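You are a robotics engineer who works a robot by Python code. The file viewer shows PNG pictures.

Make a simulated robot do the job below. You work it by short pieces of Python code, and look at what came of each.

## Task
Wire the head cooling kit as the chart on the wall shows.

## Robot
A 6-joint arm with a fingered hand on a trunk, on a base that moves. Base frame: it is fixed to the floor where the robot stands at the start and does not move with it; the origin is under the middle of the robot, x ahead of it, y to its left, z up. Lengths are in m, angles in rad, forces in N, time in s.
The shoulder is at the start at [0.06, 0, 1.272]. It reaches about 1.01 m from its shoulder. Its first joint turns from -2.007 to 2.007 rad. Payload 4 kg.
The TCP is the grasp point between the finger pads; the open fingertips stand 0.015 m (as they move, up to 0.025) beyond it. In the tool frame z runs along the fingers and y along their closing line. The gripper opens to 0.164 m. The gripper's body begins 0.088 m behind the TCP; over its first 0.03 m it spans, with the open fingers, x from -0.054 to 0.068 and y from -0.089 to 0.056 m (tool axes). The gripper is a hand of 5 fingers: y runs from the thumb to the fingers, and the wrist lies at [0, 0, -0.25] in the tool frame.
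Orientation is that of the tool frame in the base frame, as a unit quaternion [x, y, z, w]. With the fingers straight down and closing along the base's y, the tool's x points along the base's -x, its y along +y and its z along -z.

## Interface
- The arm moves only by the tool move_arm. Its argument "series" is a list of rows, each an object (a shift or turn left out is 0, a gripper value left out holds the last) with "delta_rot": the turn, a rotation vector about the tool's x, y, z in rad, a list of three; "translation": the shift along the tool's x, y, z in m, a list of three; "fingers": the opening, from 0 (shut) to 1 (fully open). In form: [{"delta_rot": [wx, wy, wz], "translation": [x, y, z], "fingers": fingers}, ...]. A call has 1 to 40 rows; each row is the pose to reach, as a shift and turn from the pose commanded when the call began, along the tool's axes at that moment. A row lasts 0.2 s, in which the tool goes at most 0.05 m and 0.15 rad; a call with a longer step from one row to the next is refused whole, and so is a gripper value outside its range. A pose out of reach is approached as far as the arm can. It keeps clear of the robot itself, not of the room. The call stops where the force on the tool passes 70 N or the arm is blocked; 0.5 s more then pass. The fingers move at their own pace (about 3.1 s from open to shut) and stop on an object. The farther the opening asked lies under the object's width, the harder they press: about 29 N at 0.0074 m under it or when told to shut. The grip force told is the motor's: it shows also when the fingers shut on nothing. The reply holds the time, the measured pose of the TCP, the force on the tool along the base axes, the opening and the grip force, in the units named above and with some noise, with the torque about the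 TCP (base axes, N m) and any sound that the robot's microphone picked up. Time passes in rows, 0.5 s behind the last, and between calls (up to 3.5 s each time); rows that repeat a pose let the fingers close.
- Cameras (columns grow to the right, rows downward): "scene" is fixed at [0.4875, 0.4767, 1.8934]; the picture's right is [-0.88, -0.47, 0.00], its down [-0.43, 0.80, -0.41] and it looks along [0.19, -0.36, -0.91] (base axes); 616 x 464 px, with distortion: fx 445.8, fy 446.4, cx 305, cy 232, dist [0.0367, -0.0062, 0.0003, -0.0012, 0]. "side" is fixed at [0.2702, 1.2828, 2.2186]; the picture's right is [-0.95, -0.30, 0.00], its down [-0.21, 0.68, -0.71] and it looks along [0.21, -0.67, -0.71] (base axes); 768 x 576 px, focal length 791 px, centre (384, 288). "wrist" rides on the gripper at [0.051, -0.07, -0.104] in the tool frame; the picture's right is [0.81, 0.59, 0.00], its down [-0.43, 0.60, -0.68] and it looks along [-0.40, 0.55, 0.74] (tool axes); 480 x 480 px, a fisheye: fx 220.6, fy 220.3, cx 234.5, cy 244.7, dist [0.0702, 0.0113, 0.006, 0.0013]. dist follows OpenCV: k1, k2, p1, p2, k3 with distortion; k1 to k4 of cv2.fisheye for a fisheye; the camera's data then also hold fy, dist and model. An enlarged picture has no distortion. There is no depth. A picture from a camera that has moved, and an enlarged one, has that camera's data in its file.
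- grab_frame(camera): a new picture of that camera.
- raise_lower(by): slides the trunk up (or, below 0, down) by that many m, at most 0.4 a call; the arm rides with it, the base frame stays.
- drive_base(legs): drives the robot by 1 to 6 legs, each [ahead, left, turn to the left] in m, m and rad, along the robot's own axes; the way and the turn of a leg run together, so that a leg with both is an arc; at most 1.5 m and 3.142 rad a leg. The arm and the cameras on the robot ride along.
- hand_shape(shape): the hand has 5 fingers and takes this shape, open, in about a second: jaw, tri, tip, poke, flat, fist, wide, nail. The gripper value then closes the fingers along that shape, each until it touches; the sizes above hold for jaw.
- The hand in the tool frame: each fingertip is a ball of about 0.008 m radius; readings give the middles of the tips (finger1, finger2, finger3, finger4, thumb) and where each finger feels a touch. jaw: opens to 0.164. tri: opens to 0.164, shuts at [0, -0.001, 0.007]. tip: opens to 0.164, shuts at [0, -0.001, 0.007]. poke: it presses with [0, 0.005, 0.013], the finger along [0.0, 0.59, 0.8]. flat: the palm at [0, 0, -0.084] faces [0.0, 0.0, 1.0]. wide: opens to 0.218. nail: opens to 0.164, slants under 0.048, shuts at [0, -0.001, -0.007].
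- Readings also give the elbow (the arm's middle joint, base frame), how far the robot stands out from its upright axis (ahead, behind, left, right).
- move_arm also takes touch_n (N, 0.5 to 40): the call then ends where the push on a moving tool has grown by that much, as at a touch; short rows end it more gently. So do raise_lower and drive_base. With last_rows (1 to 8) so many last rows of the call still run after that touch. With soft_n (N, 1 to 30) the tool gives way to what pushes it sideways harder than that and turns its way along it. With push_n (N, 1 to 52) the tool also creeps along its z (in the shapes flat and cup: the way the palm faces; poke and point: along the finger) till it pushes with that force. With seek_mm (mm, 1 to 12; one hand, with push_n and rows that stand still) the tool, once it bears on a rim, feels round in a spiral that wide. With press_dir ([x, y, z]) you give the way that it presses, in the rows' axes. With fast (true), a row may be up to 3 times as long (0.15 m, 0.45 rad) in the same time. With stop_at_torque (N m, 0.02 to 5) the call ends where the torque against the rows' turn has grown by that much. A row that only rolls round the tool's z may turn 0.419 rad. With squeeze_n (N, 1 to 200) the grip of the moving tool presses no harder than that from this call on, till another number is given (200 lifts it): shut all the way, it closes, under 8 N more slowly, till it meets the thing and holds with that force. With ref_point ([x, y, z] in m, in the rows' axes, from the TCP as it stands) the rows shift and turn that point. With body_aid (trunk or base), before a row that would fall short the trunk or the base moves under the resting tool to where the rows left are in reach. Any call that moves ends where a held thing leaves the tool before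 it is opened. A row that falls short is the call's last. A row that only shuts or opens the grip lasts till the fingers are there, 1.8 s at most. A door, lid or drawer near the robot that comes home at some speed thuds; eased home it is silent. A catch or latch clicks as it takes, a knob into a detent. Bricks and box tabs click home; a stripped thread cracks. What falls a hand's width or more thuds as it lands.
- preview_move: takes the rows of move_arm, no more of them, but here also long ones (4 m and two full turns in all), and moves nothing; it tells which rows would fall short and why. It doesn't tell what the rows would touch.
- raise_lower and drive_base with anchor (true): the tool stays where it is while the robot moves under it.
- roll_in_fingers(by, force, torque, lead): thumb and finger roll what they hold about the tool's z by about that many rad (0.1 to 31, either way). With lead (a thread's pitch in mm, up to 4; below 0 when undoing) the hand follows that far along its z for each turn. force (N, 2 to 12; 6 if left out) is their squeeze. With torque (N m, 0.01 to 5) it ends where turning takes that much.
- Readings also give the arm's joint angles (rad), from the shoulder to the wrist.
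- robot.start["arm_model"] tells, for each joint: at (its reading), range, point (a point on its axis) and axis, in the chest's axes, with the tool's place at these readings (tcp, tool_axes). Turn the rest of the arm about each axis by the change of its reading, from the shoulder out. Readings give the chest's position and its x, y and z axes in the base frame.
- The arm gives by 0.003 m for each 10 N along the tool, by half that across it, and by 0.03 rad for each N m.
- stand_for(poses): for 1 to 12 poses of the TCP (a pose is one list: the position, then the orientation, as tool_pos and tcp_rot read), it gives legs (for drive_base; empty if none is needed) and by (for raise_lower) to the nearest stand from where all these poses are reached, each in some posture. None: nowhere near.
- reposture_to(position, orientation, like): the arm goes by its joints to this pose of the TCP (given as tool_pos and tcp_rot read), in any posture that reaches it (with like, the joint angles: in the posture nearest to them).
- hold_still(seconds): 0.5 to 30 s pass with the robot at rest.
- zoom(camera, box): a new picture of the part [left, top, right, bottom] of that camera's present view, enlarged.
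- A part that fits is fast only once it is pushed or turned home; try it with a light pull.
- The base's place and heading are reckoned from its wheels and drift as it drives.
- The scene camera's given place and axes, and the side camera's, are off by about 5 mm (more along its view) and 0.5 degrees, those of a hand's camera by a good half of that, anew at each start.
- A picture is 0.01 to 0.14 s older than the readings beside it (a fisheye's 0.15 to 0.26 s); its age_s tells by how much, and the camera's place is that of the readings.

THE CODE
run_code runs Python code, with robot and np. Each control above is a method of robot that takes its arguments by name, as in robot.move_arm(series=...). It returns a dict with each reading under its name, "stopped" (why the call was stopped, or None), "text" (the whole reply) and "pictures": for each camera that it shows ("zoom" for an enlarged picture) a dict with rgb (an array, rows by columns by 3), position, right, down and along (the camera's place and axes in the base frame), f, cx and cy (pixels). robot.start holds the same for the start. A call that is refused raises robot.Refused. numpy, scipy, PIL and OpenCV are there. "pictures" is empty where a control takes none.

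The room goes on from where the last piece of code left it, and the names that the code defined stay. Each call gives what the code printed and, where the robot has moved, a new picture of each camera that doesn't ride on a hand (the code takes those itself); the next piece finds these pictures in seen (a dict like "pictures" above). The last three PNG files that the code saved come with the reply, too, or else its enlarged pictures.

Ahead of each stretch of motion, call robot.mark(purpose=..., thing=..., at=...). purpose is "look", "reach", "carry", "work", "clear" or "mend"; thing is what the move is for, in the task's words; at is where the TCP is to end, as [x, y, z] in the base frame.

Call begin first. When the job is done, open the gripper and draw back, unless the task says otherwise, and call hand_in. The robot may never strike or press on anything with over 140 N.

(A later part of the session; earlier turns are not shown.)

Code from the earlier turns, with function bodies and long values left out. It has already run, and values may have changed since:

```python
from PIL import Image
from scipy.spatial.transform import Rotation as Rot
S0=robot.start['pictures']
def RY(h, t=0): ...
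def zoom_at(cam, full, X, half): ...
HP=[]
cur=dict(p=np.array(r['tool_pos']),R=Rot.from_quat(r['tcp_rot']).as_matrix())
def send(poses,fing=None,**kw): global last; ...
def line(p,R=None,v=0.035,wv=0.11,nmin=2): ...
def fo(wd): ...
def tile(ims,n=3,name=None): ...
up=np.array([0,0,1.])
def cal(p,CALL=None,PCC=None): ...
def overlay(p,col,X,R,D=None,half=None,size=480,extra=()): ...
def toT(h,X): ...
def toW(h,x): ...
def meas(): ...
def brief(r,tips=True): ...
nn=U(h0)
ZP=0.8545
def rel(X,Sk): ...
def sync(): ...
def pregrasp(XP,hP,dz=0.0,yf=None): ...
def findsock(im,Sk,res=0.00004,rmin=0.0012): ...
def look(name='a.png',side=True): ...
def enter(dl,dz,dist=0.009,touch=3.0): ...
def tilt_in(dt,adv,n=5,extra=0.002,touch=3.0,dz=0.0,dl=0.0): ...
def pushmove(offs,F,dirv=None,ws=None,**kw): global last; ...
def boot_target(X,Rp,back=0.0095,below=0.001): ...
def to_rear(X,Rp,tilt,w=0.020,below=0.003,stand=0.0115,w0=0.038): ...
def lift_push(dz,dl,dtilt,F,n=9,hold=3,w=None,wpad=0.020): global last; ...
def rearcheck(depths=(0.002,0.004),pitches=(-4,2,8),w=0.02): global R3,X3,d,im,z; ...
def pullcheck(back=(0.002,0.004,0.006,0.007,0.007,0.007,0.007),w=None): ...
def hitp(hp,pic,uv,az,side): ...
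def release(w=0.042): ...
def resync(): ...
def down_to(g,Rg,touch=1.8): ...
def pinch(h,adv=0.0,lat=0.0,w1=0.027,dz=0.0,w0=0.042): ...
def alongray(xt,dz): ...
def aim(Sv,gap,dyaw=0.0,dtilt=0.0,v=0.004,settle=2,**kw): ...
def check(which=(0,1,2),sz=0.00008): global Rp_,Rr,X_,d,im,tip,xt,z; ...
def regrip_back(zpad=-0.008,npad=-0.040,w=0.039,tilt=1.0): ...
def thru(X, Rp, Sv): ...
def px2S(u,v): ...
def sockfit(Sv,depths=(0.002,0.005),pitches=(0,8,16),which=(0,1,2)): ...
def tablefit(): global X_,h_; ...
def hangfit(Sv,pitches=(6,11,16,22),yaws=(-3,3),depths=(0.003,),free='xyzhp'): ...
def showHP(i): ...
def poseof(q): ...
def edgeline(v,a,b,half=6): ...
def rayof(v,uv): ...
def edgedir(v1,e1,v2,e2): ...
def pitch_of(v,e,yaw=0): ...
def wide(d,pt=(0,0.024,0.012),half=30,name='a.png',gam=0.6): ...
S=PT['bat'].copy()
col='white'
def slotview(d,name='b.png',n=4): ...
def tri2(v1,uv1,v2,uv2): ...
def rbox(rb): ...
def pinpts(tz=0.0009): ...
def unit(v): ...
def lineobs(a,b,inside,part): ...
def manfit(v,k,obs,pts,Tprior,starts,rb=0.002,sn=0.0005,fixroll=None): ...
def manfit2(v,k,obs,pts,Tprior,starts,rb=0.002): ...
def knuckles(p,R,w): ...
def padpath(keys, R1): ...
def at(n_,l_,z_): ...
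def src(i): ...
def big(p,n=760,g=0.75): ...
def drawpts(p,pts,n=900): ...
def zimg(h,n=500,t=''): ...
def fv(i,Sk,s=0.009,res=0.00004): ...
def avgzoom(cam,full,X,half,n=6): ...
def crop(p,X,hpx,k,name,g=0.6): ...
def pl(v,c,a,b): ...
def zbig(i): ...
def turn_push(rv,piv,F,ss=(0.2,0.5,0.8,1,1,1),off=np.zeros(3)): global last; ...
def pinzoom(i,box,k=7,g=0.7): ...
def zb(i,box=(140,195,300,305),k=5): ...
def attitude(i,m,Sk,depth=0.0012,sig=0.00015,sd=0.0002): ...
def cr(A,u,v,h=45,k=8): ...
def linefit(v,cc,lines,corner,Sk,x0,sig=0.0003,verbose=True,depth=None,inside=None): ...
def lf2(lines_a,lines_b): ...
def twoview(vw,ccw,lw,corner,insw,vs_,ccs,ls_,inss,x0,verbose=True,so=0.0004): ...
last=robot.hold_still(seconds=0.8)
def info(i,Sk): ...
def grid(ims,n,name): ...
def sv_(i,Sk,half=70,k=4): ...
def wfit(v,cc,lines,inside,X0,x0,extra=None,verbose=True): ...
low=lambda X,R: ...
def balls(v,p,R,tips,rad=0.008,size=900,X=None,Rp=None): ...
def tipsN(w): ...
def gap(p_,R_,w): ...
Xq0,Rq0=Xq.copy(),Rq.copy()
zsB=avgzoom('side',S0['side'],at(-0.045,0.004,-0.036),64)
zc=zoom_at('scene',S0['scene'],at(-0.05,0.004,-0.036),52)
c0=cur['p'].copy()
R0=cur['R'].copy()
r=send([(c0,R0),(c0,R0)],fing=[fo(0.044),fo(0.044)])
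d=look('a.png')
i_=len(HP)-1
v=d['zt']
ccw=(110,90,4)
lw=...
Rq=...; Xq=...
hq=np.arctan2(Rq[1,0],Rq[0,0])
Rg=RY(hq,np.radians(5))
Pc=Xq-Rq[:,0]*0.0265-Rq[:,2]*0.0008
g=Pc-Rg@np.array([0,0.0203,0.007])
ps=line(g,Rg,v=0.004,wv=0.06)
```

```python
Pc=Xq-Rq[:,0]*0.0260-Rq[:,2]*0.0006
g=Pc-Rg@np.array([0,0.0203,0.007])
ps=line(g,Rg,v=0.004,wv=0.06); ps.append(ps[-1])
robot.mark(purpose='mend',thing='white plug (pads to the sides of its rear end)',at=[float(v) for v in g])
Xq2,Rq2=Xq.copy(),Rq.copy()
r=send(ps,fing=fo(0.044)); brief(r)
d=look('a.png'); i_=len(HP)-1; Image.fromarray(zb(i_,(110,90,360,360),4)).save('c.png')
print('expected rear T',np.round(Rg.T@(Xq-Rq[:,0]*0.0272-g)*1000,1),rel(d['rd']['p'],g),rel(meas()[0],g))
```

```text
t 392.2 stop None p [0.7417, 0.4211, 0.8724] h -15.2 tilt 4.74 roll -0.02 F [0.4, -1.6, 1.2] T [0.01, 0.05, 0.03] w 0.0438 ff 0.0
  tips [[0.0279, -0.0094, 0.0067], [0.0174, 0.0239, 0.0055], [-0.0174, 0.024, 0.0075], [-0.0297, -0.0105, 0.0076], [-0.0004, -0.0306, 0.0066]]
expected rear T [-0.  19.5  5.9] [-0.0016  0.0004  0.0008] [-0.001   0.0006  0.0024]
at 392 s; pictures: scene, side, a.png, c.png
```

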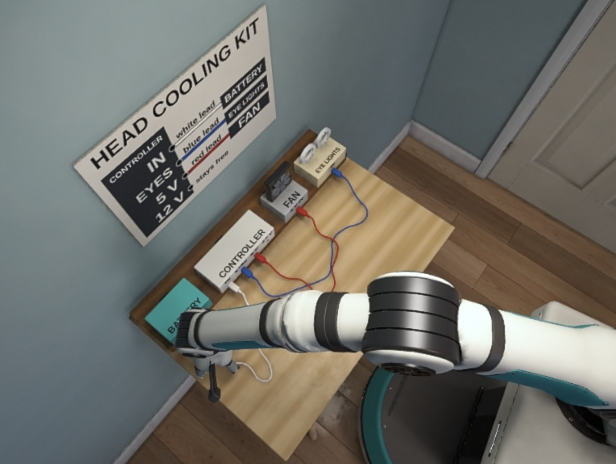

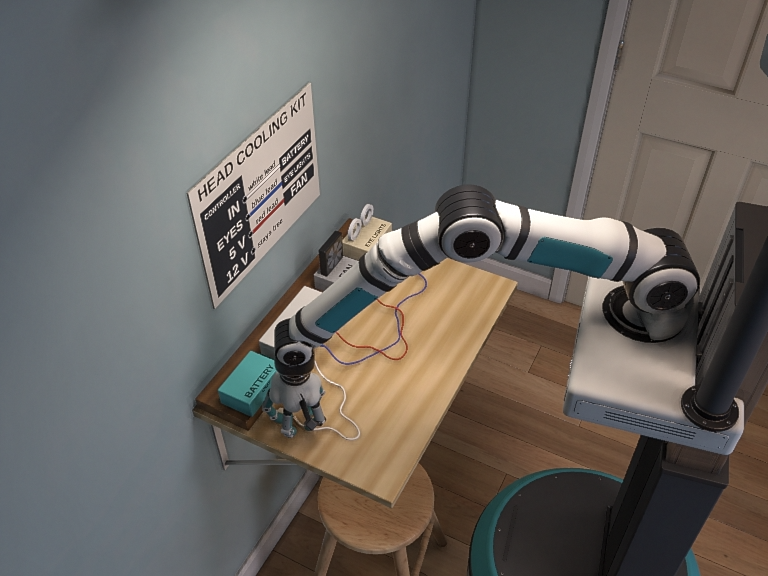

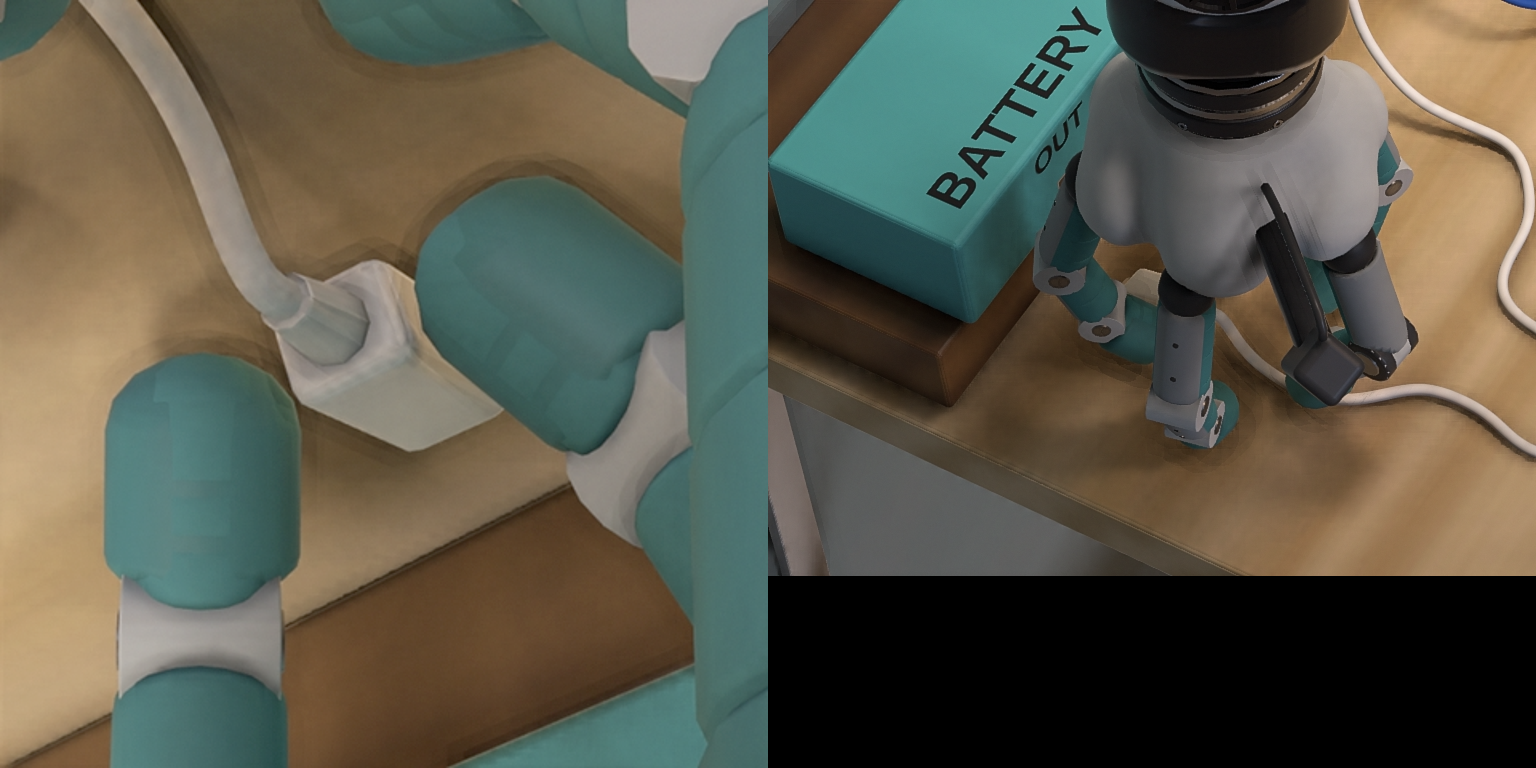

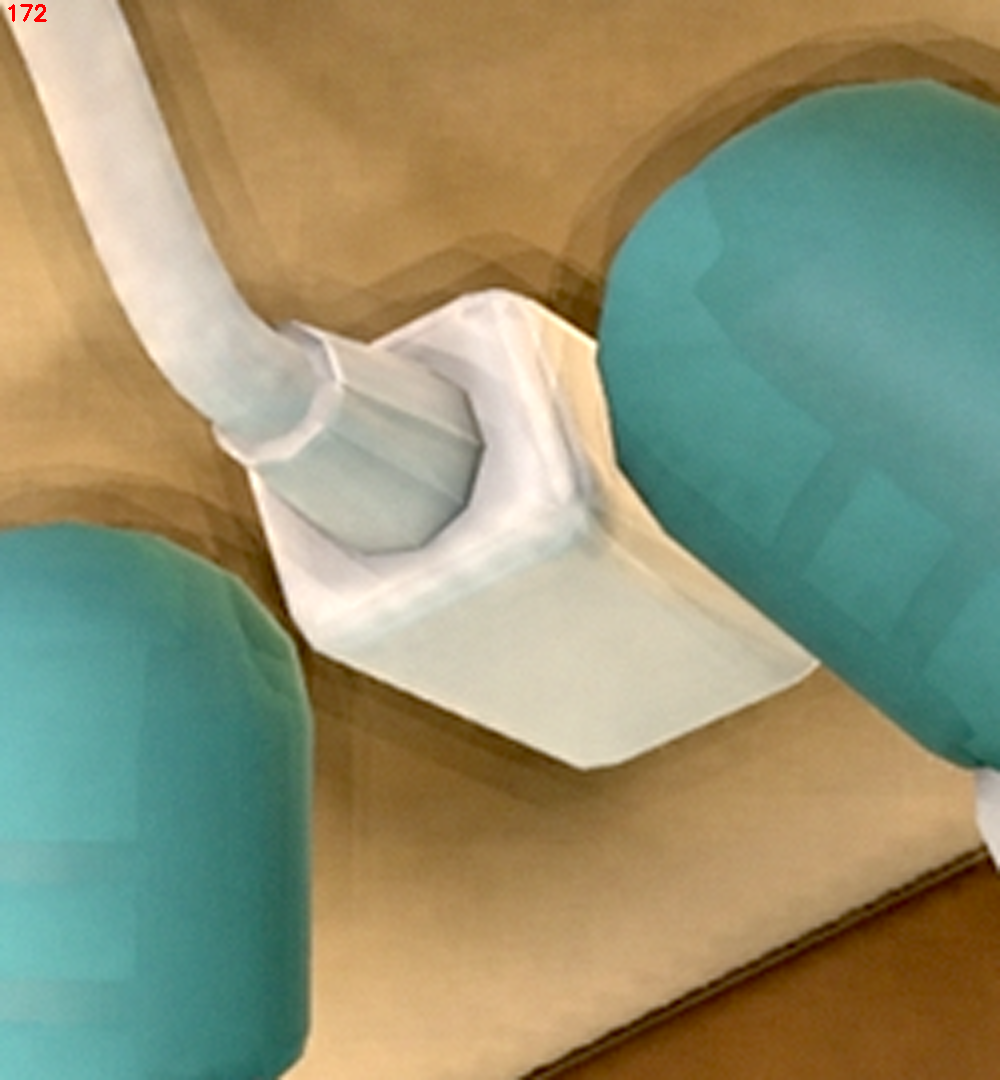

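```python
v=d['zt']; ccw=(110,90,4)
lw=[((325,655),(570,765),0,0,0.008),((615,763),(790,685),0,1,0.012),((535,302),(592,340),0,0,0.03),((378,341),(465,296),0,1,0.03),((252,485),(292,615),0,2,0.02),
    ((325,625),(560,520),4,1,0.025),((610,545),(800,665),3,0,0.02),((505,315),(565,485),5,2,0.025)]
for ex in (None,lambda X,R:[(low(X,R)-(ZP-0.0057))/0.0008]):
    Xq,Rq=wfit(v,ccw,lw,(520,600),Xq0,[-0.08,-0.42,0],ex)
    Pt_=toW(d,[0,0.0203,0.007]); e=Rq.T@(Pt_-Xq)
    print('face T',np.round(toT(d,Xq)*1000,1),'rear T',np.round(toT(d,Xq-Rq[:,0]*0.0272)*1000,1),'low',round((low(Xq,Rq)-S[2])*1000,1),'pad on plug',np.round(e*1000,1))
print(last['text'])
```

```text
ypr [ -5.  -20.    1.2] +- [0.5 0.5 0.5] face [-28.8   6.2 -41.9] +- [0.9 0.6 0.9] cost 9.9 
 [-0.1  0.2 -0.   0.6 -1.6  0.1 -0.1 -0.4  1.1  1.4 -0.9  0.7  3.   1.2 -0.1 -1.3]
face T [ 0.5 45.4 21.1] rear T [ 0.5 20.7  9.7] low -46.9 pad on plug [-28.7  -0.5   2.2]
ypr [ -5.  -20.1   1.2] +- [0.5 0.5 0.5] face [-28.9   6.3 -41.8] +- [0.6 0.4 0.6] cost 9.9 
 [-0.1  0.2 -0.   0.5 -1.6  0.1 -0.1 -0.4  1.1  1.4 -1.   0.7  3.   1.2 -0.1 -1.3 -0.1]
face T [ 0.6 45.3 21. ] rear T [ 0.6 20.6  9.5] low -46.8 pad on plug [-28.6  -0.5   2.2]
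time_s: 392.2
tool_pos: [0.7417, 0.4211, 0.8724]
tcp_rot: [0.794, 0.607, 0.025, 0.033]
force: [0.4, -1.6, 1.2]
torque: [0.01, 0.05, 0.03]
width: 0.0438
finger_force: 0.0
shape: jaw
fingertips: [[0.0279, -0.0094, 0.0067], [0.0174, 0.0239, 0.0055], [-0.0174, 0.024, 0.0075], [-0.0297, -0.0105, 0.0076], [-0.0004, -0.0306, 0.0066]]
joint angles: [-0.349, 1.114, 0.0, 1.283, -0.077, 0.677, 0.667]
elbow: [0.4361, 0.3209, 1.3926]
joints allow a turn about the tool's z of: [2.269, -3.665]
trunk travel left (down, up): [-0.8, 0.19]
robot x, y, heading: [0.0614, 0.2078, -0.003]
stands out: [0.747, 0.331, 0.309, 0.308]
chest position: [0.0627, 0.2108, 1.2718]
chest axes: [[1.0, -0.0025, -0.002], [0.0025, 1.0, -0.0017], [0.002, 0.0017, 1.0]]
at 392 s; pictures: none, as the robot has not moved
```

```python
c0=cur['p'].copy(); R0=cur['R'].copy(); o=Rq@np.array([0.0028,0.0005,-0.0007])
Q=Rot.from_rotvec(R0[:,0]*0).as_matrix()
R1=RY(np.arctan2(R0[1,1],R0[0,1]),np.radians(3.8)); pad=np.array([0,0.0203,0.007]); c1=c0+o+R0@pad-R1@pad
robot.mark(purpose='mend',thing='white plug (grip its rear end by the sides)',at=[float(v) for v in meas()[0]+c1-c0])
r=send([(c0+(c1-c0)*0.7,R1),(c1,R1),(c1,R1),(c1,R1),(c1,R1)],fing=[fo(0.044),fo(0.040),0,0,0],squeeze_n=7); brief(r)
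d=look('a.png'); i_=len(HP)-1; Image.fromarray(zb(i_,(110,90,360,360),4)).save('c.png')
```

```text
t 394.7 stop None p [0.7439, 0.4206, 0.8712] h -15.04 tilt 3.94 roll -0.13 F [-0.3, 1.5, 2.5] T [0.02, 0.05, -0.01] w 0.0071 ff 5.5
  tips [[0.005, -0.0034, 0.0103], [0.0069, 0.0107, 0.0091], [-0.0083, 0.011, 0.008], [-0.0062, -0.0031, 0.0099], [-0.0008, -0.0182, 0.0073]]
   mean force: [-0.38, -0.04, 3.41]
at 396 s; pictures: scene, side, a.png, c.png
```

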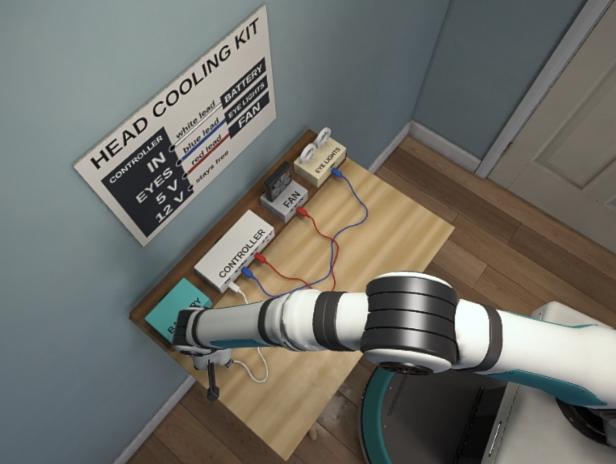

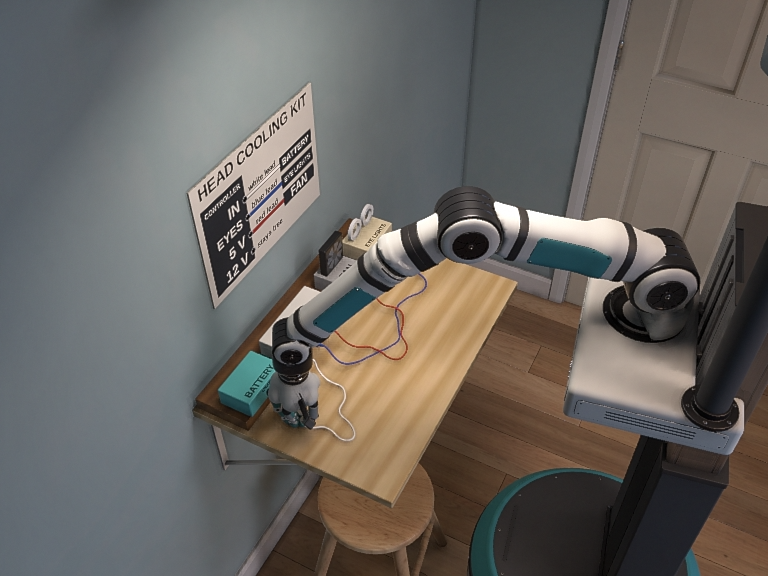

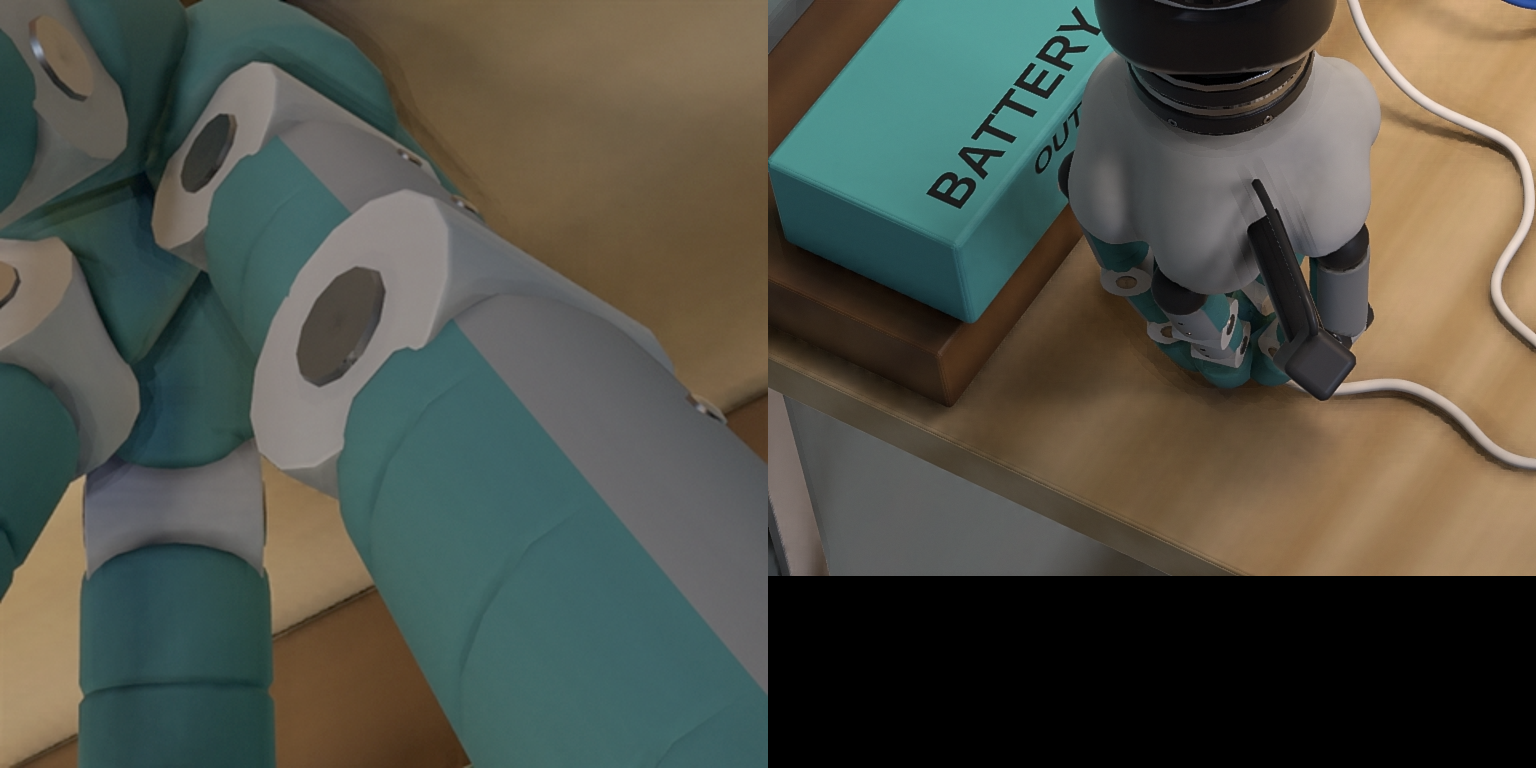

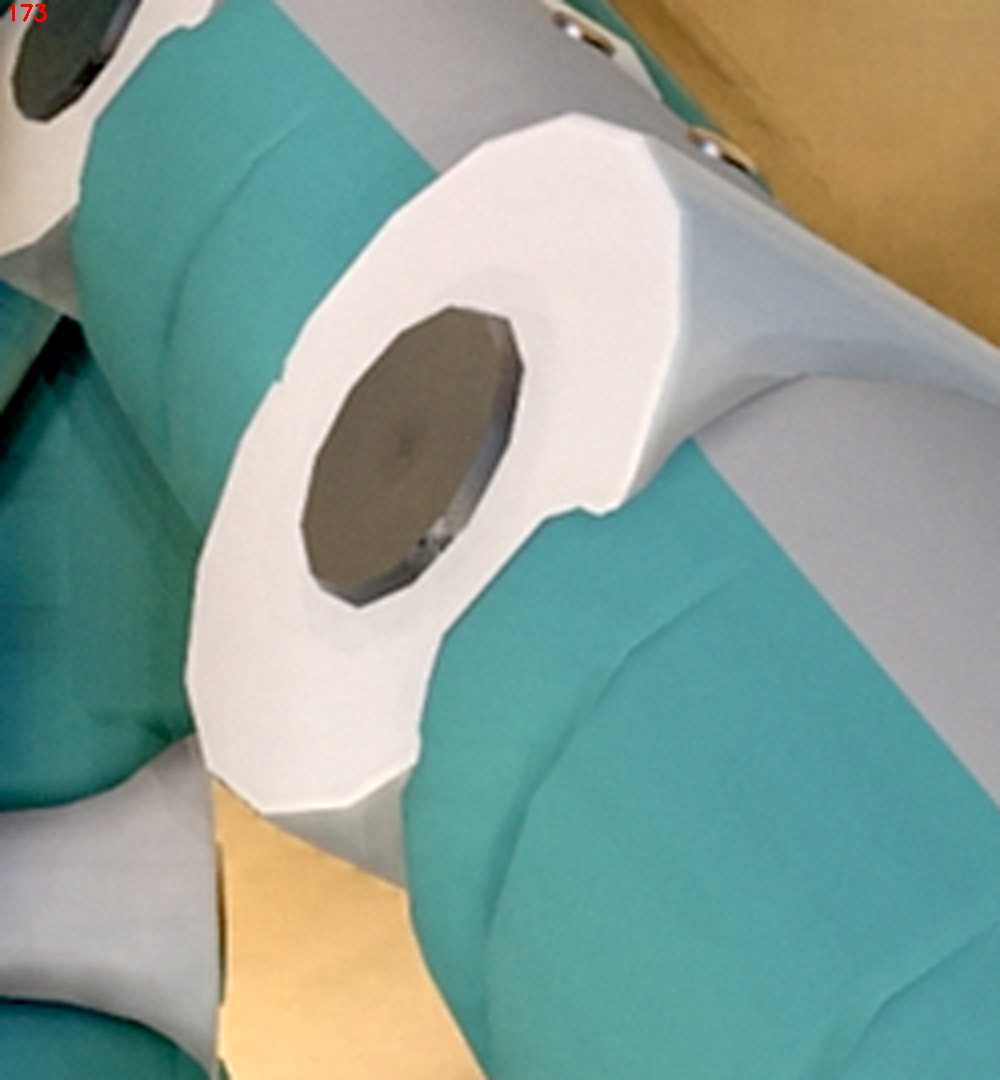

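```python
c0=cur['p'].copy(); R0=cur['R'].copy()
robot.mark(purpose='mend',thing='white plug (open the fingers again)',at=[float(v) for v in meas()[0]+up*0.004])
r=send([(c0+up*0.003,R0),(c0+up*0.004,R0),(c0+up*0.004,R0),(c0+up*0.004,R0)],fing=[0,fo(0.02),fo(0.046),fo(0.046)]); brief(r)
d=look('a.png'); i_=len(HP)-1; Image.fromarray(zb(i_,(60,20,360,320),3)).save('c.png')
```

```text
t 397.6 stop None p [0.744, 0.4193, 0.8722] h -15.2 tilt 4.01 roll -0.04 F [0.7, 0.1, 0.2] T [0.01, 0.0, 0.01] w 0.0448 ff 0.1
  tips [[0.0287, -0.0091, 0.0059], [0.018, 0.0258, 0.007], [-0.0182, 0.0255, 0.0069], [-0.0292, -0.0091, 0.0073], [0.0001, -0.0307, 0.0078]]
   mean force: [-0.16, 0.06, -0.08]
at 398 s; pictures: scene, side, a.png, c.png
```

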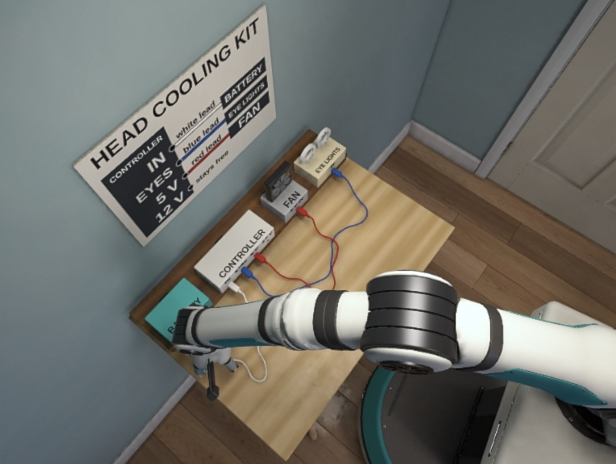

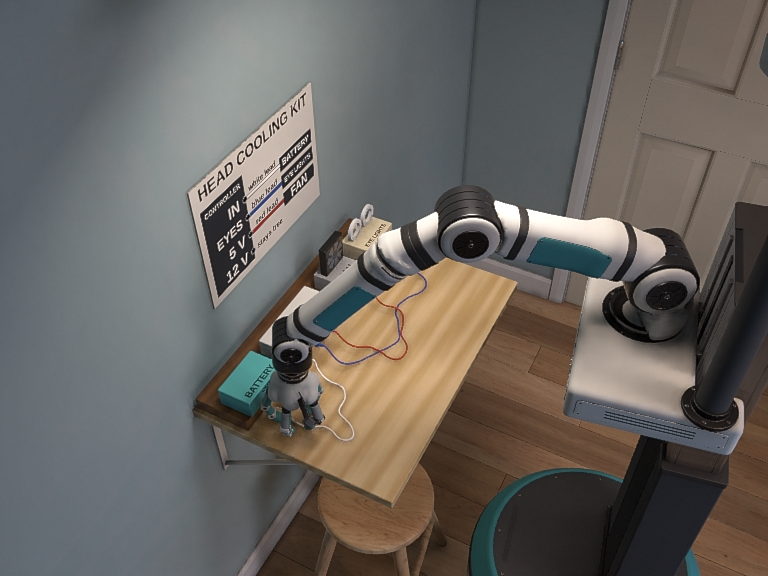

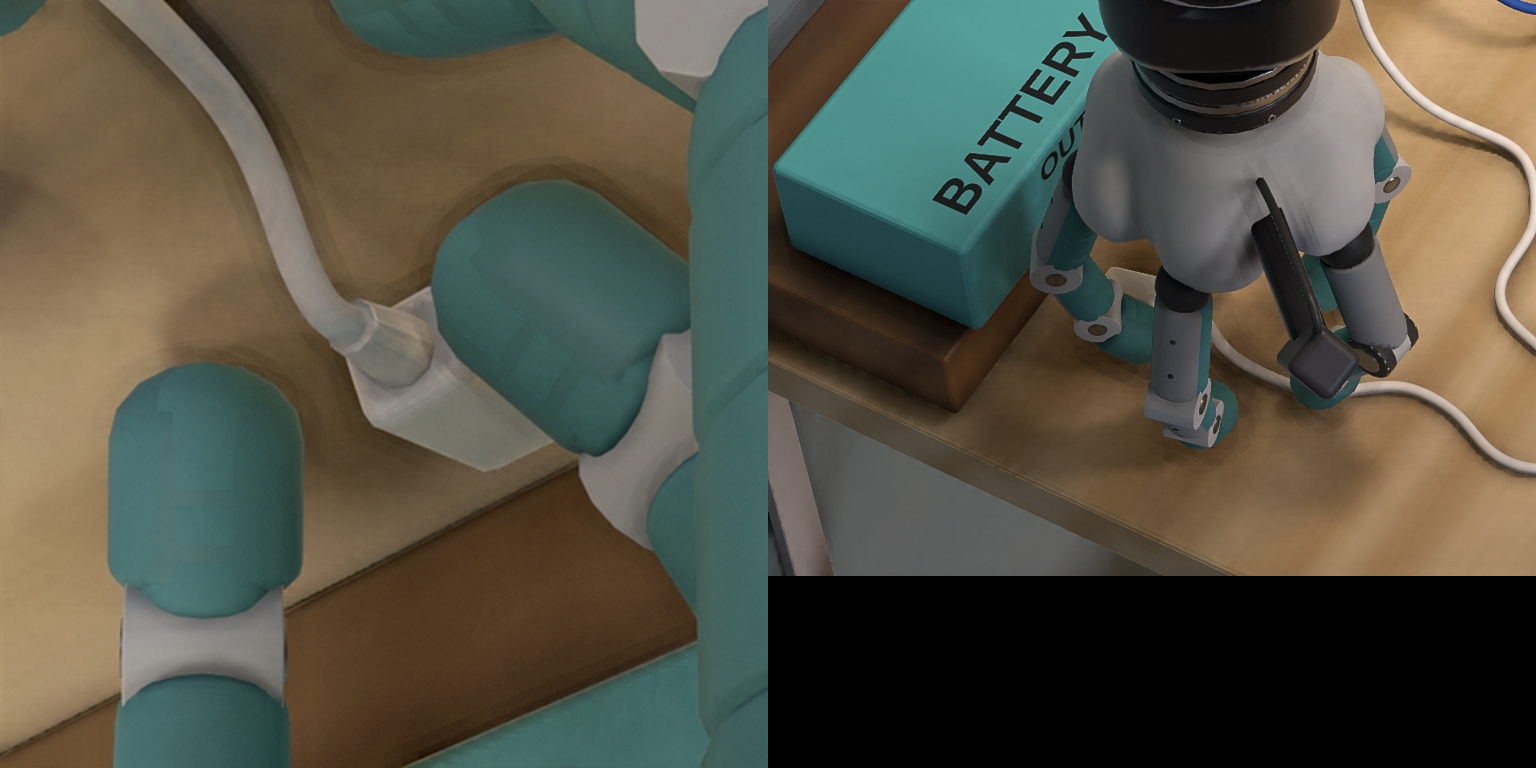

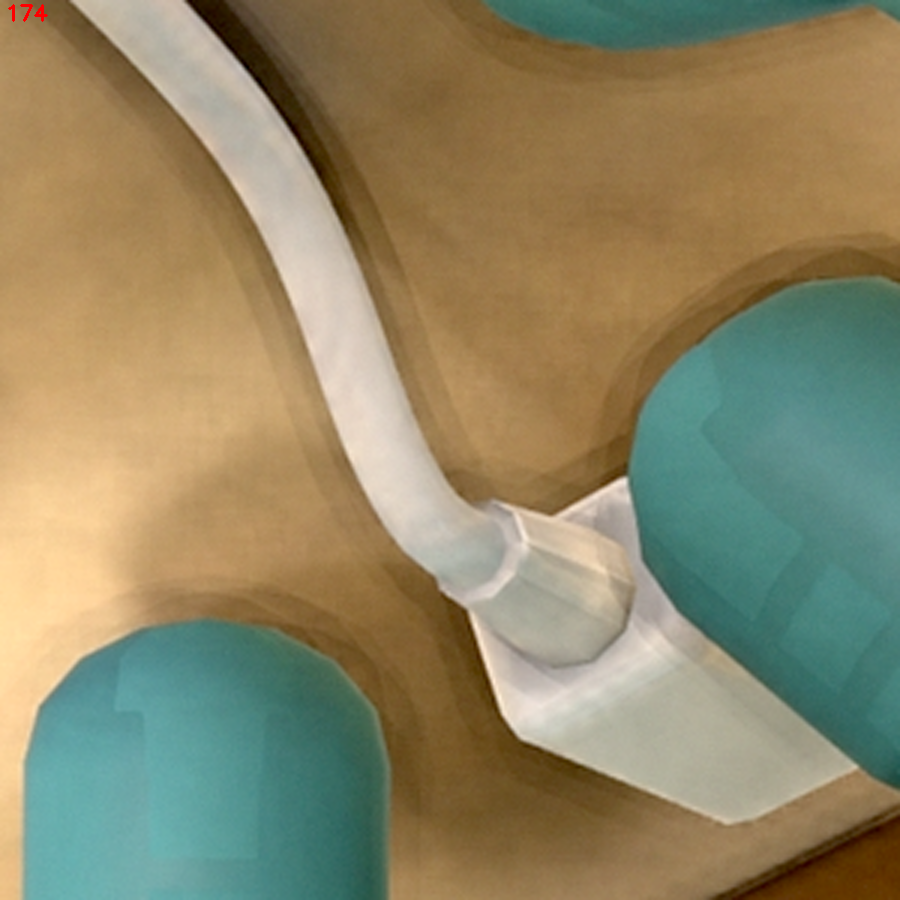

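```python
for i in range(117,127): info(i,S)
for i in list(range(136,141)): info(i,S)
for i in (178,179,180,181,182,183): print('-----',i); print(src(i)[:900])
tile([zimg(HP[i],t=str(i)) for i in (121,122,123,124,138,139)],3,'a.png');
```

```text
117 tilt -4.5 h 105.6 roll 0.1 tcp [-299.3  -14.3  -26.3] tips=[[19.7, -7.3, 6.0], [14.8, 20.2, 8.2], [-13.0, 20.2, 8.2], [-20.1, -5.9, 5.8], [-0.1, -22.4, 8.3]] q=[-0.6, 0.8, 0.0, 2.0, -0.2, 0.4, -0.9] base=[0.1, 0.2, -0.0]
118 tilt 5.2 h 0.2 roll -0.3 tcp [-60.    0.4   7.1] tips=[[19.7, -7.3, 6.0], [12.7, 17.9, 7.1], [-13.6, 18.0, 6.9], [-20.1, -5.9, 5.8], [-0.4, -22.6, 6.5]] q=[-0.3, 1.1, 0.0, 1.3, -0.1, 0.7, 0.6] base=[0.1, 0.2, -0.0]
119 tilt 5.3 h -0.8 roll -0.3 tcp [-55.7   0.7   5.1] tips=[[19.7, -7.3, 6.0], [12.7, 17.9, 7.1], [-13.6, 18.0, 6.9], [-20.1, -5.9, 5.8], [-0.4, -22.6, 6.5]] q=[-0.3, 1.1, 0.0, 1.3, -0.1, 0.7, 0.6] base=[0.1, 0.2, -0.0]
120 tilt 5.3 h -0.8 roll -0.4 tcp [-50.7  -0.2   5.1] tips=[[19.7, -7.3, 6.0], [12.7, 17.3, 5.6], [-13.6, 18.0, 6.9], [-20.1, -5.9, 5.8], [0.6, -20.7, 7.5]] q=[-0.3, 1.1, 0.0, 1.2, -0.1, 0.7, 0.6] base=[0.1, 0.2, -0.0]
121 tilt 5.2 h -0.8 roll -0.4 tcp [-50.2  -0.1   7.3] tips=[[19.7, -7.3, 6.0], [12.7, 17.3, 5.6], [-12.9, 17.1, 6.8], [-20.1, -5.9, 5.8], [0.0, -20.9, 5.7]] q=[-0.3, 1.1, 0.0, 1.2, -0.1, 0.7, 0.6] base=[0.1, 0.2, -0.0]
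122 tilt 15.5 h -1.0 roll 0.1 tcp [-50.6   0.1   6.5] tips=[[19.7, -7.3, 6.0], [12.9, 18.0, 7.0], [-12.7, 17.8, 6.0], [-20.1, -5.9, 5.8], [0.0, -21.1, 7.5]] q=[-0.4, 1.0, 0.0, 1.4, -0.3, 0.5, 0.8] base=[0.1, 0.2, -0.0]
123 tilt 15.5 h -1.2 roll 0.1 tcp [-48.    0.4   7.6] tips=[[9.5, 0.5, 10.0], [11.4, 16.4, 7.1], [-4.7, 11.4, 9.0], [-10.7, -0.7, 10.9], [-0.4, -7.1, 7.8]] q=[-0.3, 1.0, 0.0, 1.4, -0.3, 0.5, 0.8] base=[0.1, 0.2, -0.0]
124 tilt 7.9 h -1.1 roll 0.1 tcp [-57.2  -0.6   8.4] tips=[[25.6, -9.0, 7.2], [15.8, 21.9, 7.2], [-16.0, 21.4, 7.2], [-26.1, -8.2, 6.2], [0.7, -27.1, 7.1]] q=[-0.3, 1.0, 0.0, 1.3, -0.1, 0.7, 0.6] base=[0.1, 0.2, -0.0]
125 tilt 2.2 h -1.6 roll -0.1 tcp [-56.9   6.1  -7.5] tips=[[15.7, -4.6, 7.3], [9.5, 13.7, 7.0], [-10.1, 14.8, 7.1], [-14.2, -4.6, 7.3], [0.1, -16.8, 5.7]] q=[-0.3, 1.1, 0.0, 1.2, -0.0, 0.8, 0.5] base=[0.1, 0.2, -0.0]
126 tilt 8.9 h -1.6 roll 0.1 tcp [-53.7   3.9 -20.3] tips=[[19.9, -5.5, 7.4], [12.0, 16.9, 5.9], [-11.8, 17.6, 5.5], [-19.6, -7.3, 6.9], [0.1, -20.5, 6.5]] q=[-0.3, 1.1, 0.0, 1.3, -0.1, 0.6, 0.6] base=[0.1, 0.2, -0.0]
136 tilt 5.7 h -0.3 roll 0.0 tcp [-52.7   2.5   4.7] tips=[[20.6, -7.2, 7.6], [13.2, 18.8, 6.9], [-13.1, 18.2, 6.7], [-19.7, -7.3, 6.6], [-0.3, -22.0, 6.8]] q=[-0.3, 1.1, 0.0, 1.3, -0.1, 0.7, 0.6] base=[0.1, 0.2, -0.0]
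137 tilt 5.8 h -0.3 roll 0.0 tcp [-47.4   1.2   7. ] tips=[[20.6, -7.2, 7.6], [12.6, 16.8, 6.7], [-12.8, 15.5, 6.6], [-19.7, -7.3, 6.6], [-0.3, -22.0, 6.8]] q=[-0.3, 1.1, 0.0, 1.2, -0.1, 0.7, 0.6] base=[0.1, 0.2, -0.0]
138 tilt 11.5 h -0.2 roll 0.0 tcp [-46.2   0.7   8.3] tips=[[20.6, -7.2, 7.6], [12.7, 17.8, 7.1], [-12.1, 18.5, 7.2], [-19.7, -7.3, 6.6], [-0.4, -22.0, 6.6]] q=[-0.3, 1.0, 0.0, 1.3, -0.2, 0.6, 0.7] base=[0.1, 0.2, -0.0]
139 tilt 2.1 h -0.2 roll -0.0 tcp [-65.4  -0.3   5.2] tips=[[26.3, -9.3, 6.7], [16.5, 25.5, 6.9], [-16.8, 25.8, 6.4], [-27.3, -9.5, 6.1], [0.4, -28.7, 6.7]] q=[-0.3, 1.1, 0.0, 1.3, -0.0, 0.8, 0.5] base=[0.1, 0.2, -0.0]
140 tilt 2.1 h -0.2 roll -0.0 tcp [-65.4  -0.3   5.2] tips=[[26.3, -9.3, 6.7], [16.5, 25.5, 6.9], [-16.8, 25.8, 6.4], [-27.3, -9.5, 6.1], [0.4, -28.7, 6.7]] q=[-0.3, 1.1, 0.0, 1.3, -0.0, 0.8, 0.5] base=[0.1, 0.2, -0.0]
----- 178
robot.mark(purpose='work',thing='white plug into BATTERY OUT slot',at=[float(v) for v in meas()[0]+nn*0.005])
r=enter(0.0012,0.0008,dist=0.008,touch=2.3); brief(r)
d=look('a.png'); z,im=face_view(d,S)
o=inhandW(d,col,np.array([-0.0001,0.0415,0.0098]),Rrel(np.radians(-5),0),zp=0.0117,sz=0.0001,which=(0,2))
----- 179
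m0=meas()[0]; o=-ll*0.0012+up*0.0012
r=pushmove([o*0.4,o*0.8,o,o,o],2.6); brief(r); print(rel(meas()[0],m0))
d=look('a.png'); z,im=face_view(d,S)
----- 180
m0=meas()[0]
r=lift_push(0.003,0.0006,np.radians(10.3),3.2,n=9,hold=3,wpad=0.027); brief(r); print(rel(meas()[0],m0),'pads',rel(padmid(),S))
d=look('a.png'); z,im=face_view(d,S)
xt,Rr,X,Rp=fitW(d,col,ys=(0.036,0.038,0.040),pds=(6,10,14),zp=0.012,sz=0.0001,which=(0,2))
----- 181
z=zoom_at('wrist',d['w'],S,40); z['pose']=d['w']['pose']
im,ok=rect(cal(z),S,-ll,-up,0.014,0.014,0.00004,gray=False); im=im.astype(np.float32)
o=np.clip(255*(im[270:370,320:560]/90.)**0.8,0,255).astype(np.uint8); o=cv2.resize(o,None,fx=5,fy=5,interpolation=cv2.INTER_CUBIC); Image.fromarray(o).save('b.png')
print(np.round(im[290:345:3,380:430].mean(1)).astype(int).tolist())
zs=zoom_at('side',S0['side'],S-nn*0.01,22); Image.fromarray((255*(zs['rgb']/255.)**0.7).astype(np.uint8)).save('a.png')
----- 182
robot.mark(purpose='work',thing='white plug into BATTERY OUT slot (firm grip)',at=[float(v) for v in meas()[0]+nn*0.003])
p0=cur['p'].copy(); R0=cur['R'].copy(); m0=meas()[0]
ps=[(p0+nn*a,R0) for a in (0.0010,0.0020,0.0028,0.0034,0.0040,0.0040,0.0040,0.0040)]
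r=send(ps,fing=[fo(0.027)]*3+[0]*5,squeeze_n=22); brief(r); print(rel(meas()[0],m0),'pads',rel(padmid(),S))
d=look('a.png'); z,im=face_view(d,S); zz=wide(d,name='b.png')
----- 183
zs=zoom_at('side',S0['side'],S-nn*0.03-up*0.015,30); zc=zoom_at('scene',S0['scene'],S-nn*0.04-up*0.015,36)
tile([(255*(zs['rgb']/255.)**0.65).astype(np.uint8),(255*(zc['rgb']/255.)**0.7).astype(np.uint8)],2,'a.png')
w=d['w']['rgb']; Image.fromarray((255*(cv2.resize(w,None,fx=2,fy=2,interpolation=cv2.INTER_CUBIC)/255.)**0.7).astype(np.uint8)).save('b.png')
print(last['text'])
at 398 s; pictures: a.png
```

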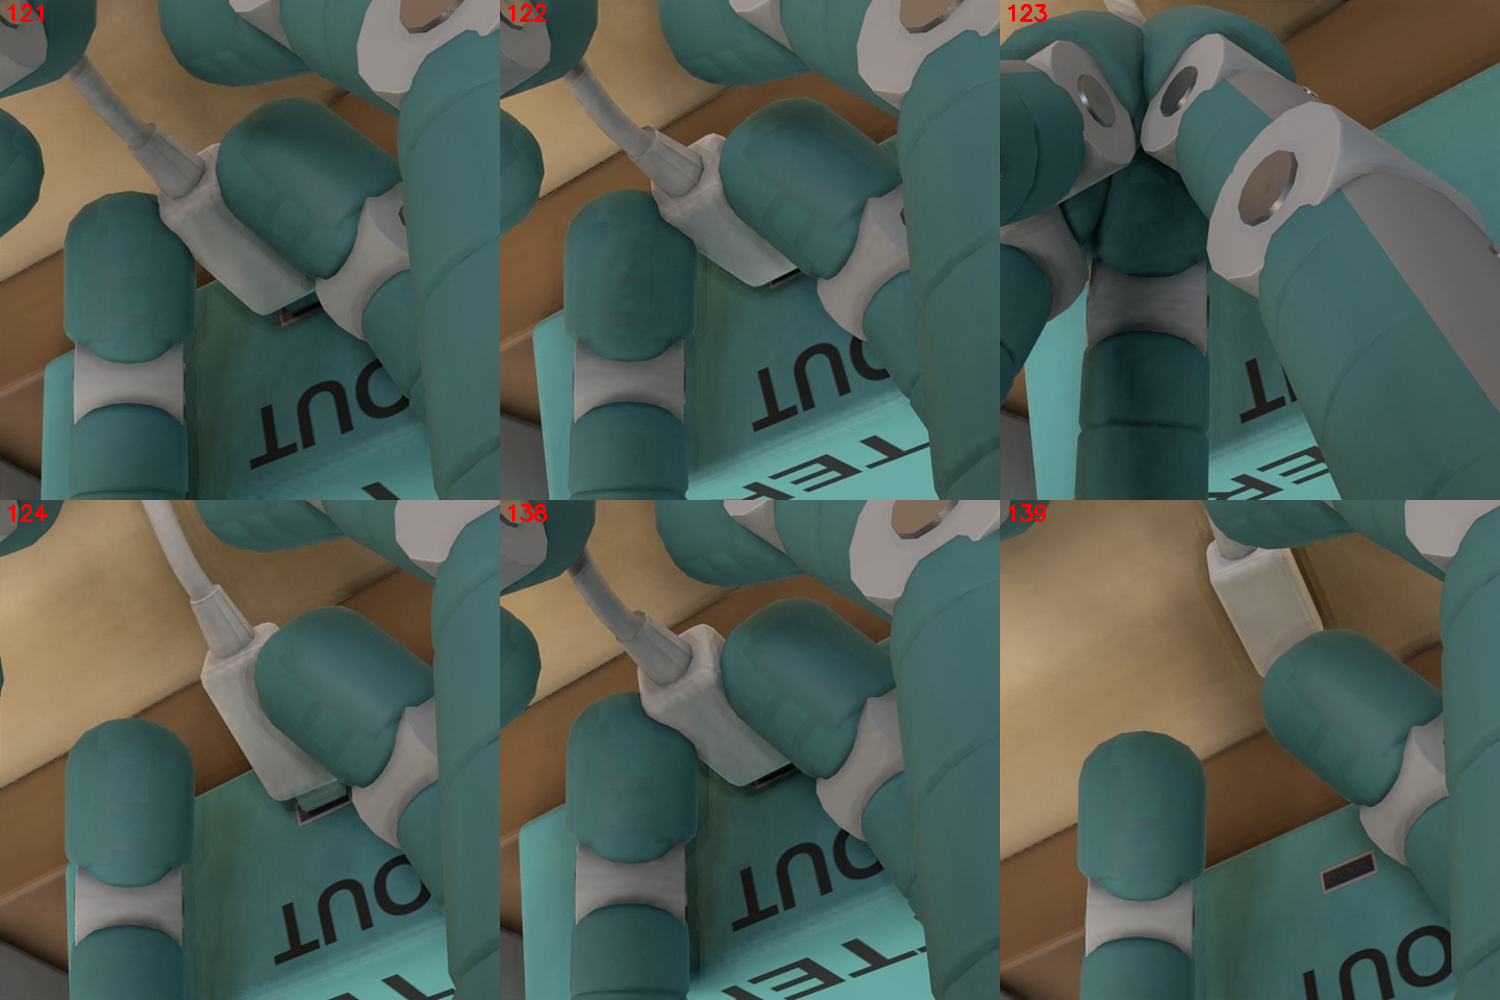

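```python
v=d['zt']; ccw=(60,20,3)
lw=[((530,744),(715,820),0,0,0.008),((745,820),(850,772),0,1,0.012),((560,513),(620,481),0,1,0.03),((472,620),(505,715),0,2,0.02),((535,712),(640,657),4,1,0.03),
    ((505,503),(595,533),1,None,0,(560,590)),((470,610),(520,652),1,None,0,(560,590)),((690,662),(840,752),3,0,0.04)]
for ex in (None,lambda X,R:[(low(X,R)-(ZP-0.0057))/0.0007]):
    Xq,Rq=wfit(v,ccw,lw,(640,700),Xq0+nn*0.008,[-0.08,-0.38,0],ex)
    print('face T',np.round(toT(d,Xq)*1000,1),'rear T',np.round(toT(d,Xq-Rq[:,0]*0.0272)*1000,1),'low',round((low(Xq,Rq)-S[2])*1000,1))
zsB=avgzoom('side',S0['side'],at(-0.045,0.004,-0.036),64)
tile([overlay(v,col,Xq,Rq,size=760),overlay(zsB,col,Xq,Rq,size=760)],2,'b.png');print(rel(d['rd']['p'],S),rel(meas()[0],S))
```

```text
ypr [ -1.3 -17.    3.7] +- [0.6 0.6 0.6] face [-10.3   4.7 -47.5] +- [1.2 0.9 1.1] cost 63.2 
 [ 2.   3.6 -1.1  2.3 -1.9 -0.9  3.   4.6 -0.3 -1.6 -3.  -0.1  7.6  0.5]
face T [ 1.6 60.6 28.6] rear T [ 0.1 35.2 18.9] low -52.8
ypr [ -2.  -18.5   3.1] +- [0.6 0.6 0.6] face [-15.3   7.3 -43. ] +- [0.6 0.5 0.6] cost 73.3 
 [ 2.6  2.4 -0.1  2.2 -0.1 -1.   3.9  3.8 -2.3 -1.6 -1.9  0.8  9.1  0.6 -2.2]
face T [ 3.8 55.7 23.7] rear T [ 2.5 30.6 13.4] low -48.2
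[-0.0726  0.0083 -0.0232] [-0.0725  0.0087 -0.0233]
at 398 s; pictures: b.png
```

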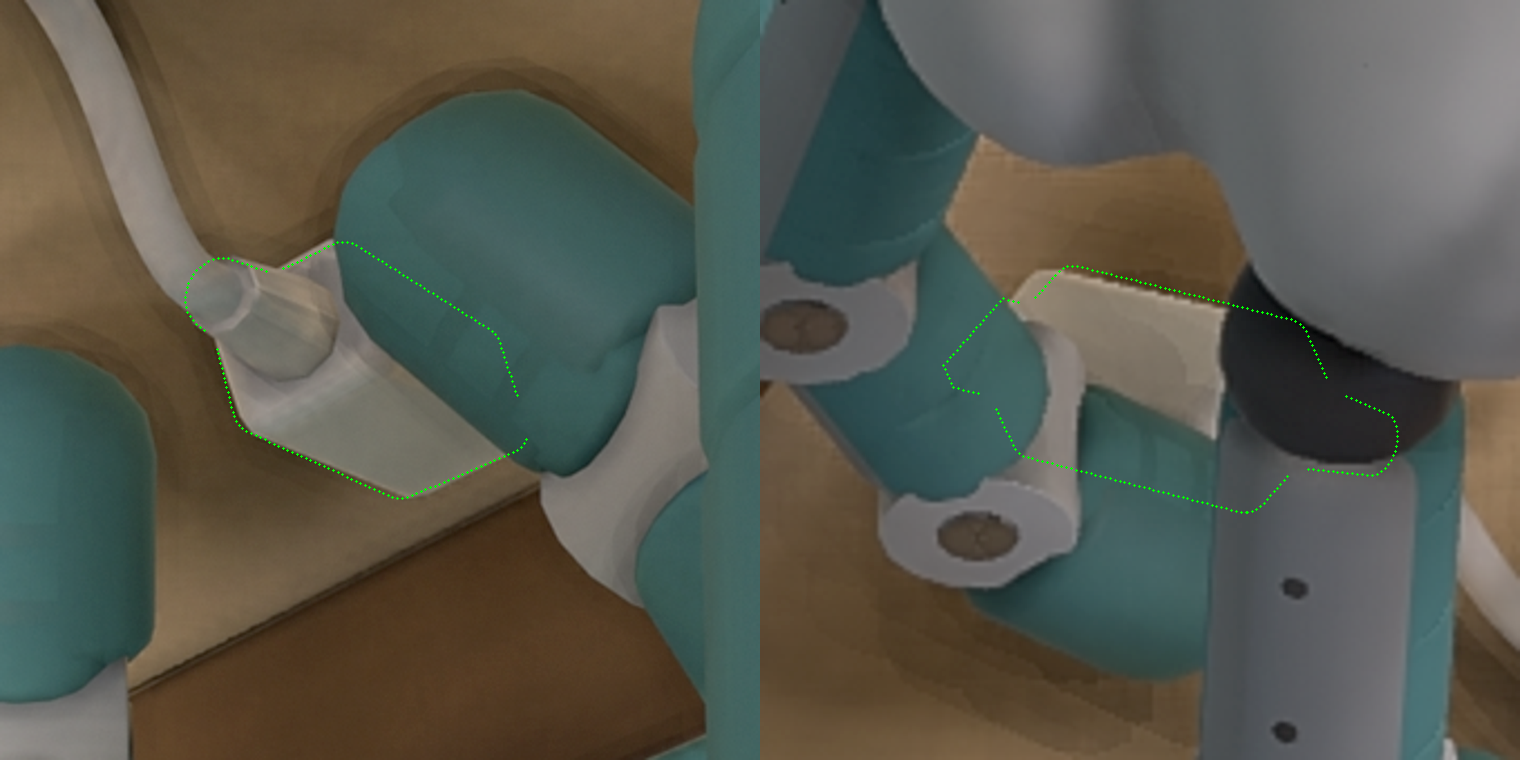

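```python
lw=lw[:7]
for ex in (None,lambda X,R:[(low(X,R)-(ZP-0.0057))/0.0007]):
    Xq,Rq=wfit(v,ccw,lw,(640,700),Xq0+nn*0.008,[-0.08,-0.38,0],ex)
    print('face T',np.round(toT(d,Xq)*1000,1),'rear T',np.round(toT(d,Xq-Rq[:,0]*0.0272)*1000,1),'low',round((low(Xq,Rq)-S[2])*1000,1))
C=cal(v)['position']; uvf=lambda q:((q[0]+.5)/ccw[2]-.5+ccw[0],(q[1]+.5)/ccw[2]-.5+ccw[1])
for q in ((480,550),(420,490),(370,390),(325,280),(270,170),(200,80),(130,0)):
    ry=rayof(v,uvf(q)); print(q,[np.round(rel(C+ry*((S[2]+z_-C[2])/ry[2]),S)*1000,1).tolist() for z_ in (-0.030,-0.037,-0.0447)])
A=overlay(zsB,col,Xq,Rq,size=760)
tile([overlay(v,col,Xq,Rq,size=760),A],2,'b.png')
cs=crop(zsB,at(-0.075,0.004,-0.040),130,4,'c.png',0.7); print(cs)
```

```text
ypr [ -0.8 -18.1   1.2] +- [0.6 0.6 0.7] face [-15.4   8.2 -42.9] +- [1.3 1.  1.2] cost 5.9 
 [-0.7  1.2 -0.4 -1.5  0.2  0.5  0.9  2.1 -1.4 -0.1  0.1 -0.3]
face T [ 4.6 55.6 23.6] rear T [ 2.8 30.4 13.4] low -47.9
ypr [ -1.  -18.4   1.2] +- [0.6 0.5 0.7] face [-16.4   8.7 -42. ] +- [0.6 0.5 0.6] cost 6.3 
 [-0.6  1.  -0.2 -1.3  0.5  0.5  1.1  2.  -1.8 -0.2  0.5 -0.3 -0.4]
face T [ 5.1 54.5 22.6] rear T [ 3.4 29.4 12.3] low -47.0
(480, 550) [[-51.5, 9.5, -30.0], [-45.4, 5.7, -37.0], [-38.6, 1.5, -44.7]]
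(420, 490) [[-57.1, 9.9, -30.0], [-51.3, 6.1, -37.0], [-45.0, 1.9, -44.7]]
(370, 390) [[-64.2, 12.4, -30.0], [-58.9, 8.7, -37.0], [-53.1, 4.7, -44.7]]
(325, 280) [[-71.1, 15.2, -30.0], [-66.3, 11.7, -37.0], [-61.0, 7.9, -44.7]]
(270, 170) [[-77.9, 17.5, -30.0], [-73.5, 14.2, -37.0], [-68.7, 10.5, -44.7]]
(200, 80) [[-83.9, 18.5, -30.0], [-79.9, 15.2, -37.0], [-75.5, 11.6, -44.7]]
(130, 0) [[-89.1, 19.0, -30.0], [-85.5, 15.8, -37.0], [-81.4, 12.2, -44.7]]
(355, 185, 4)
at 398 s; pictures: b.png, c.png
```

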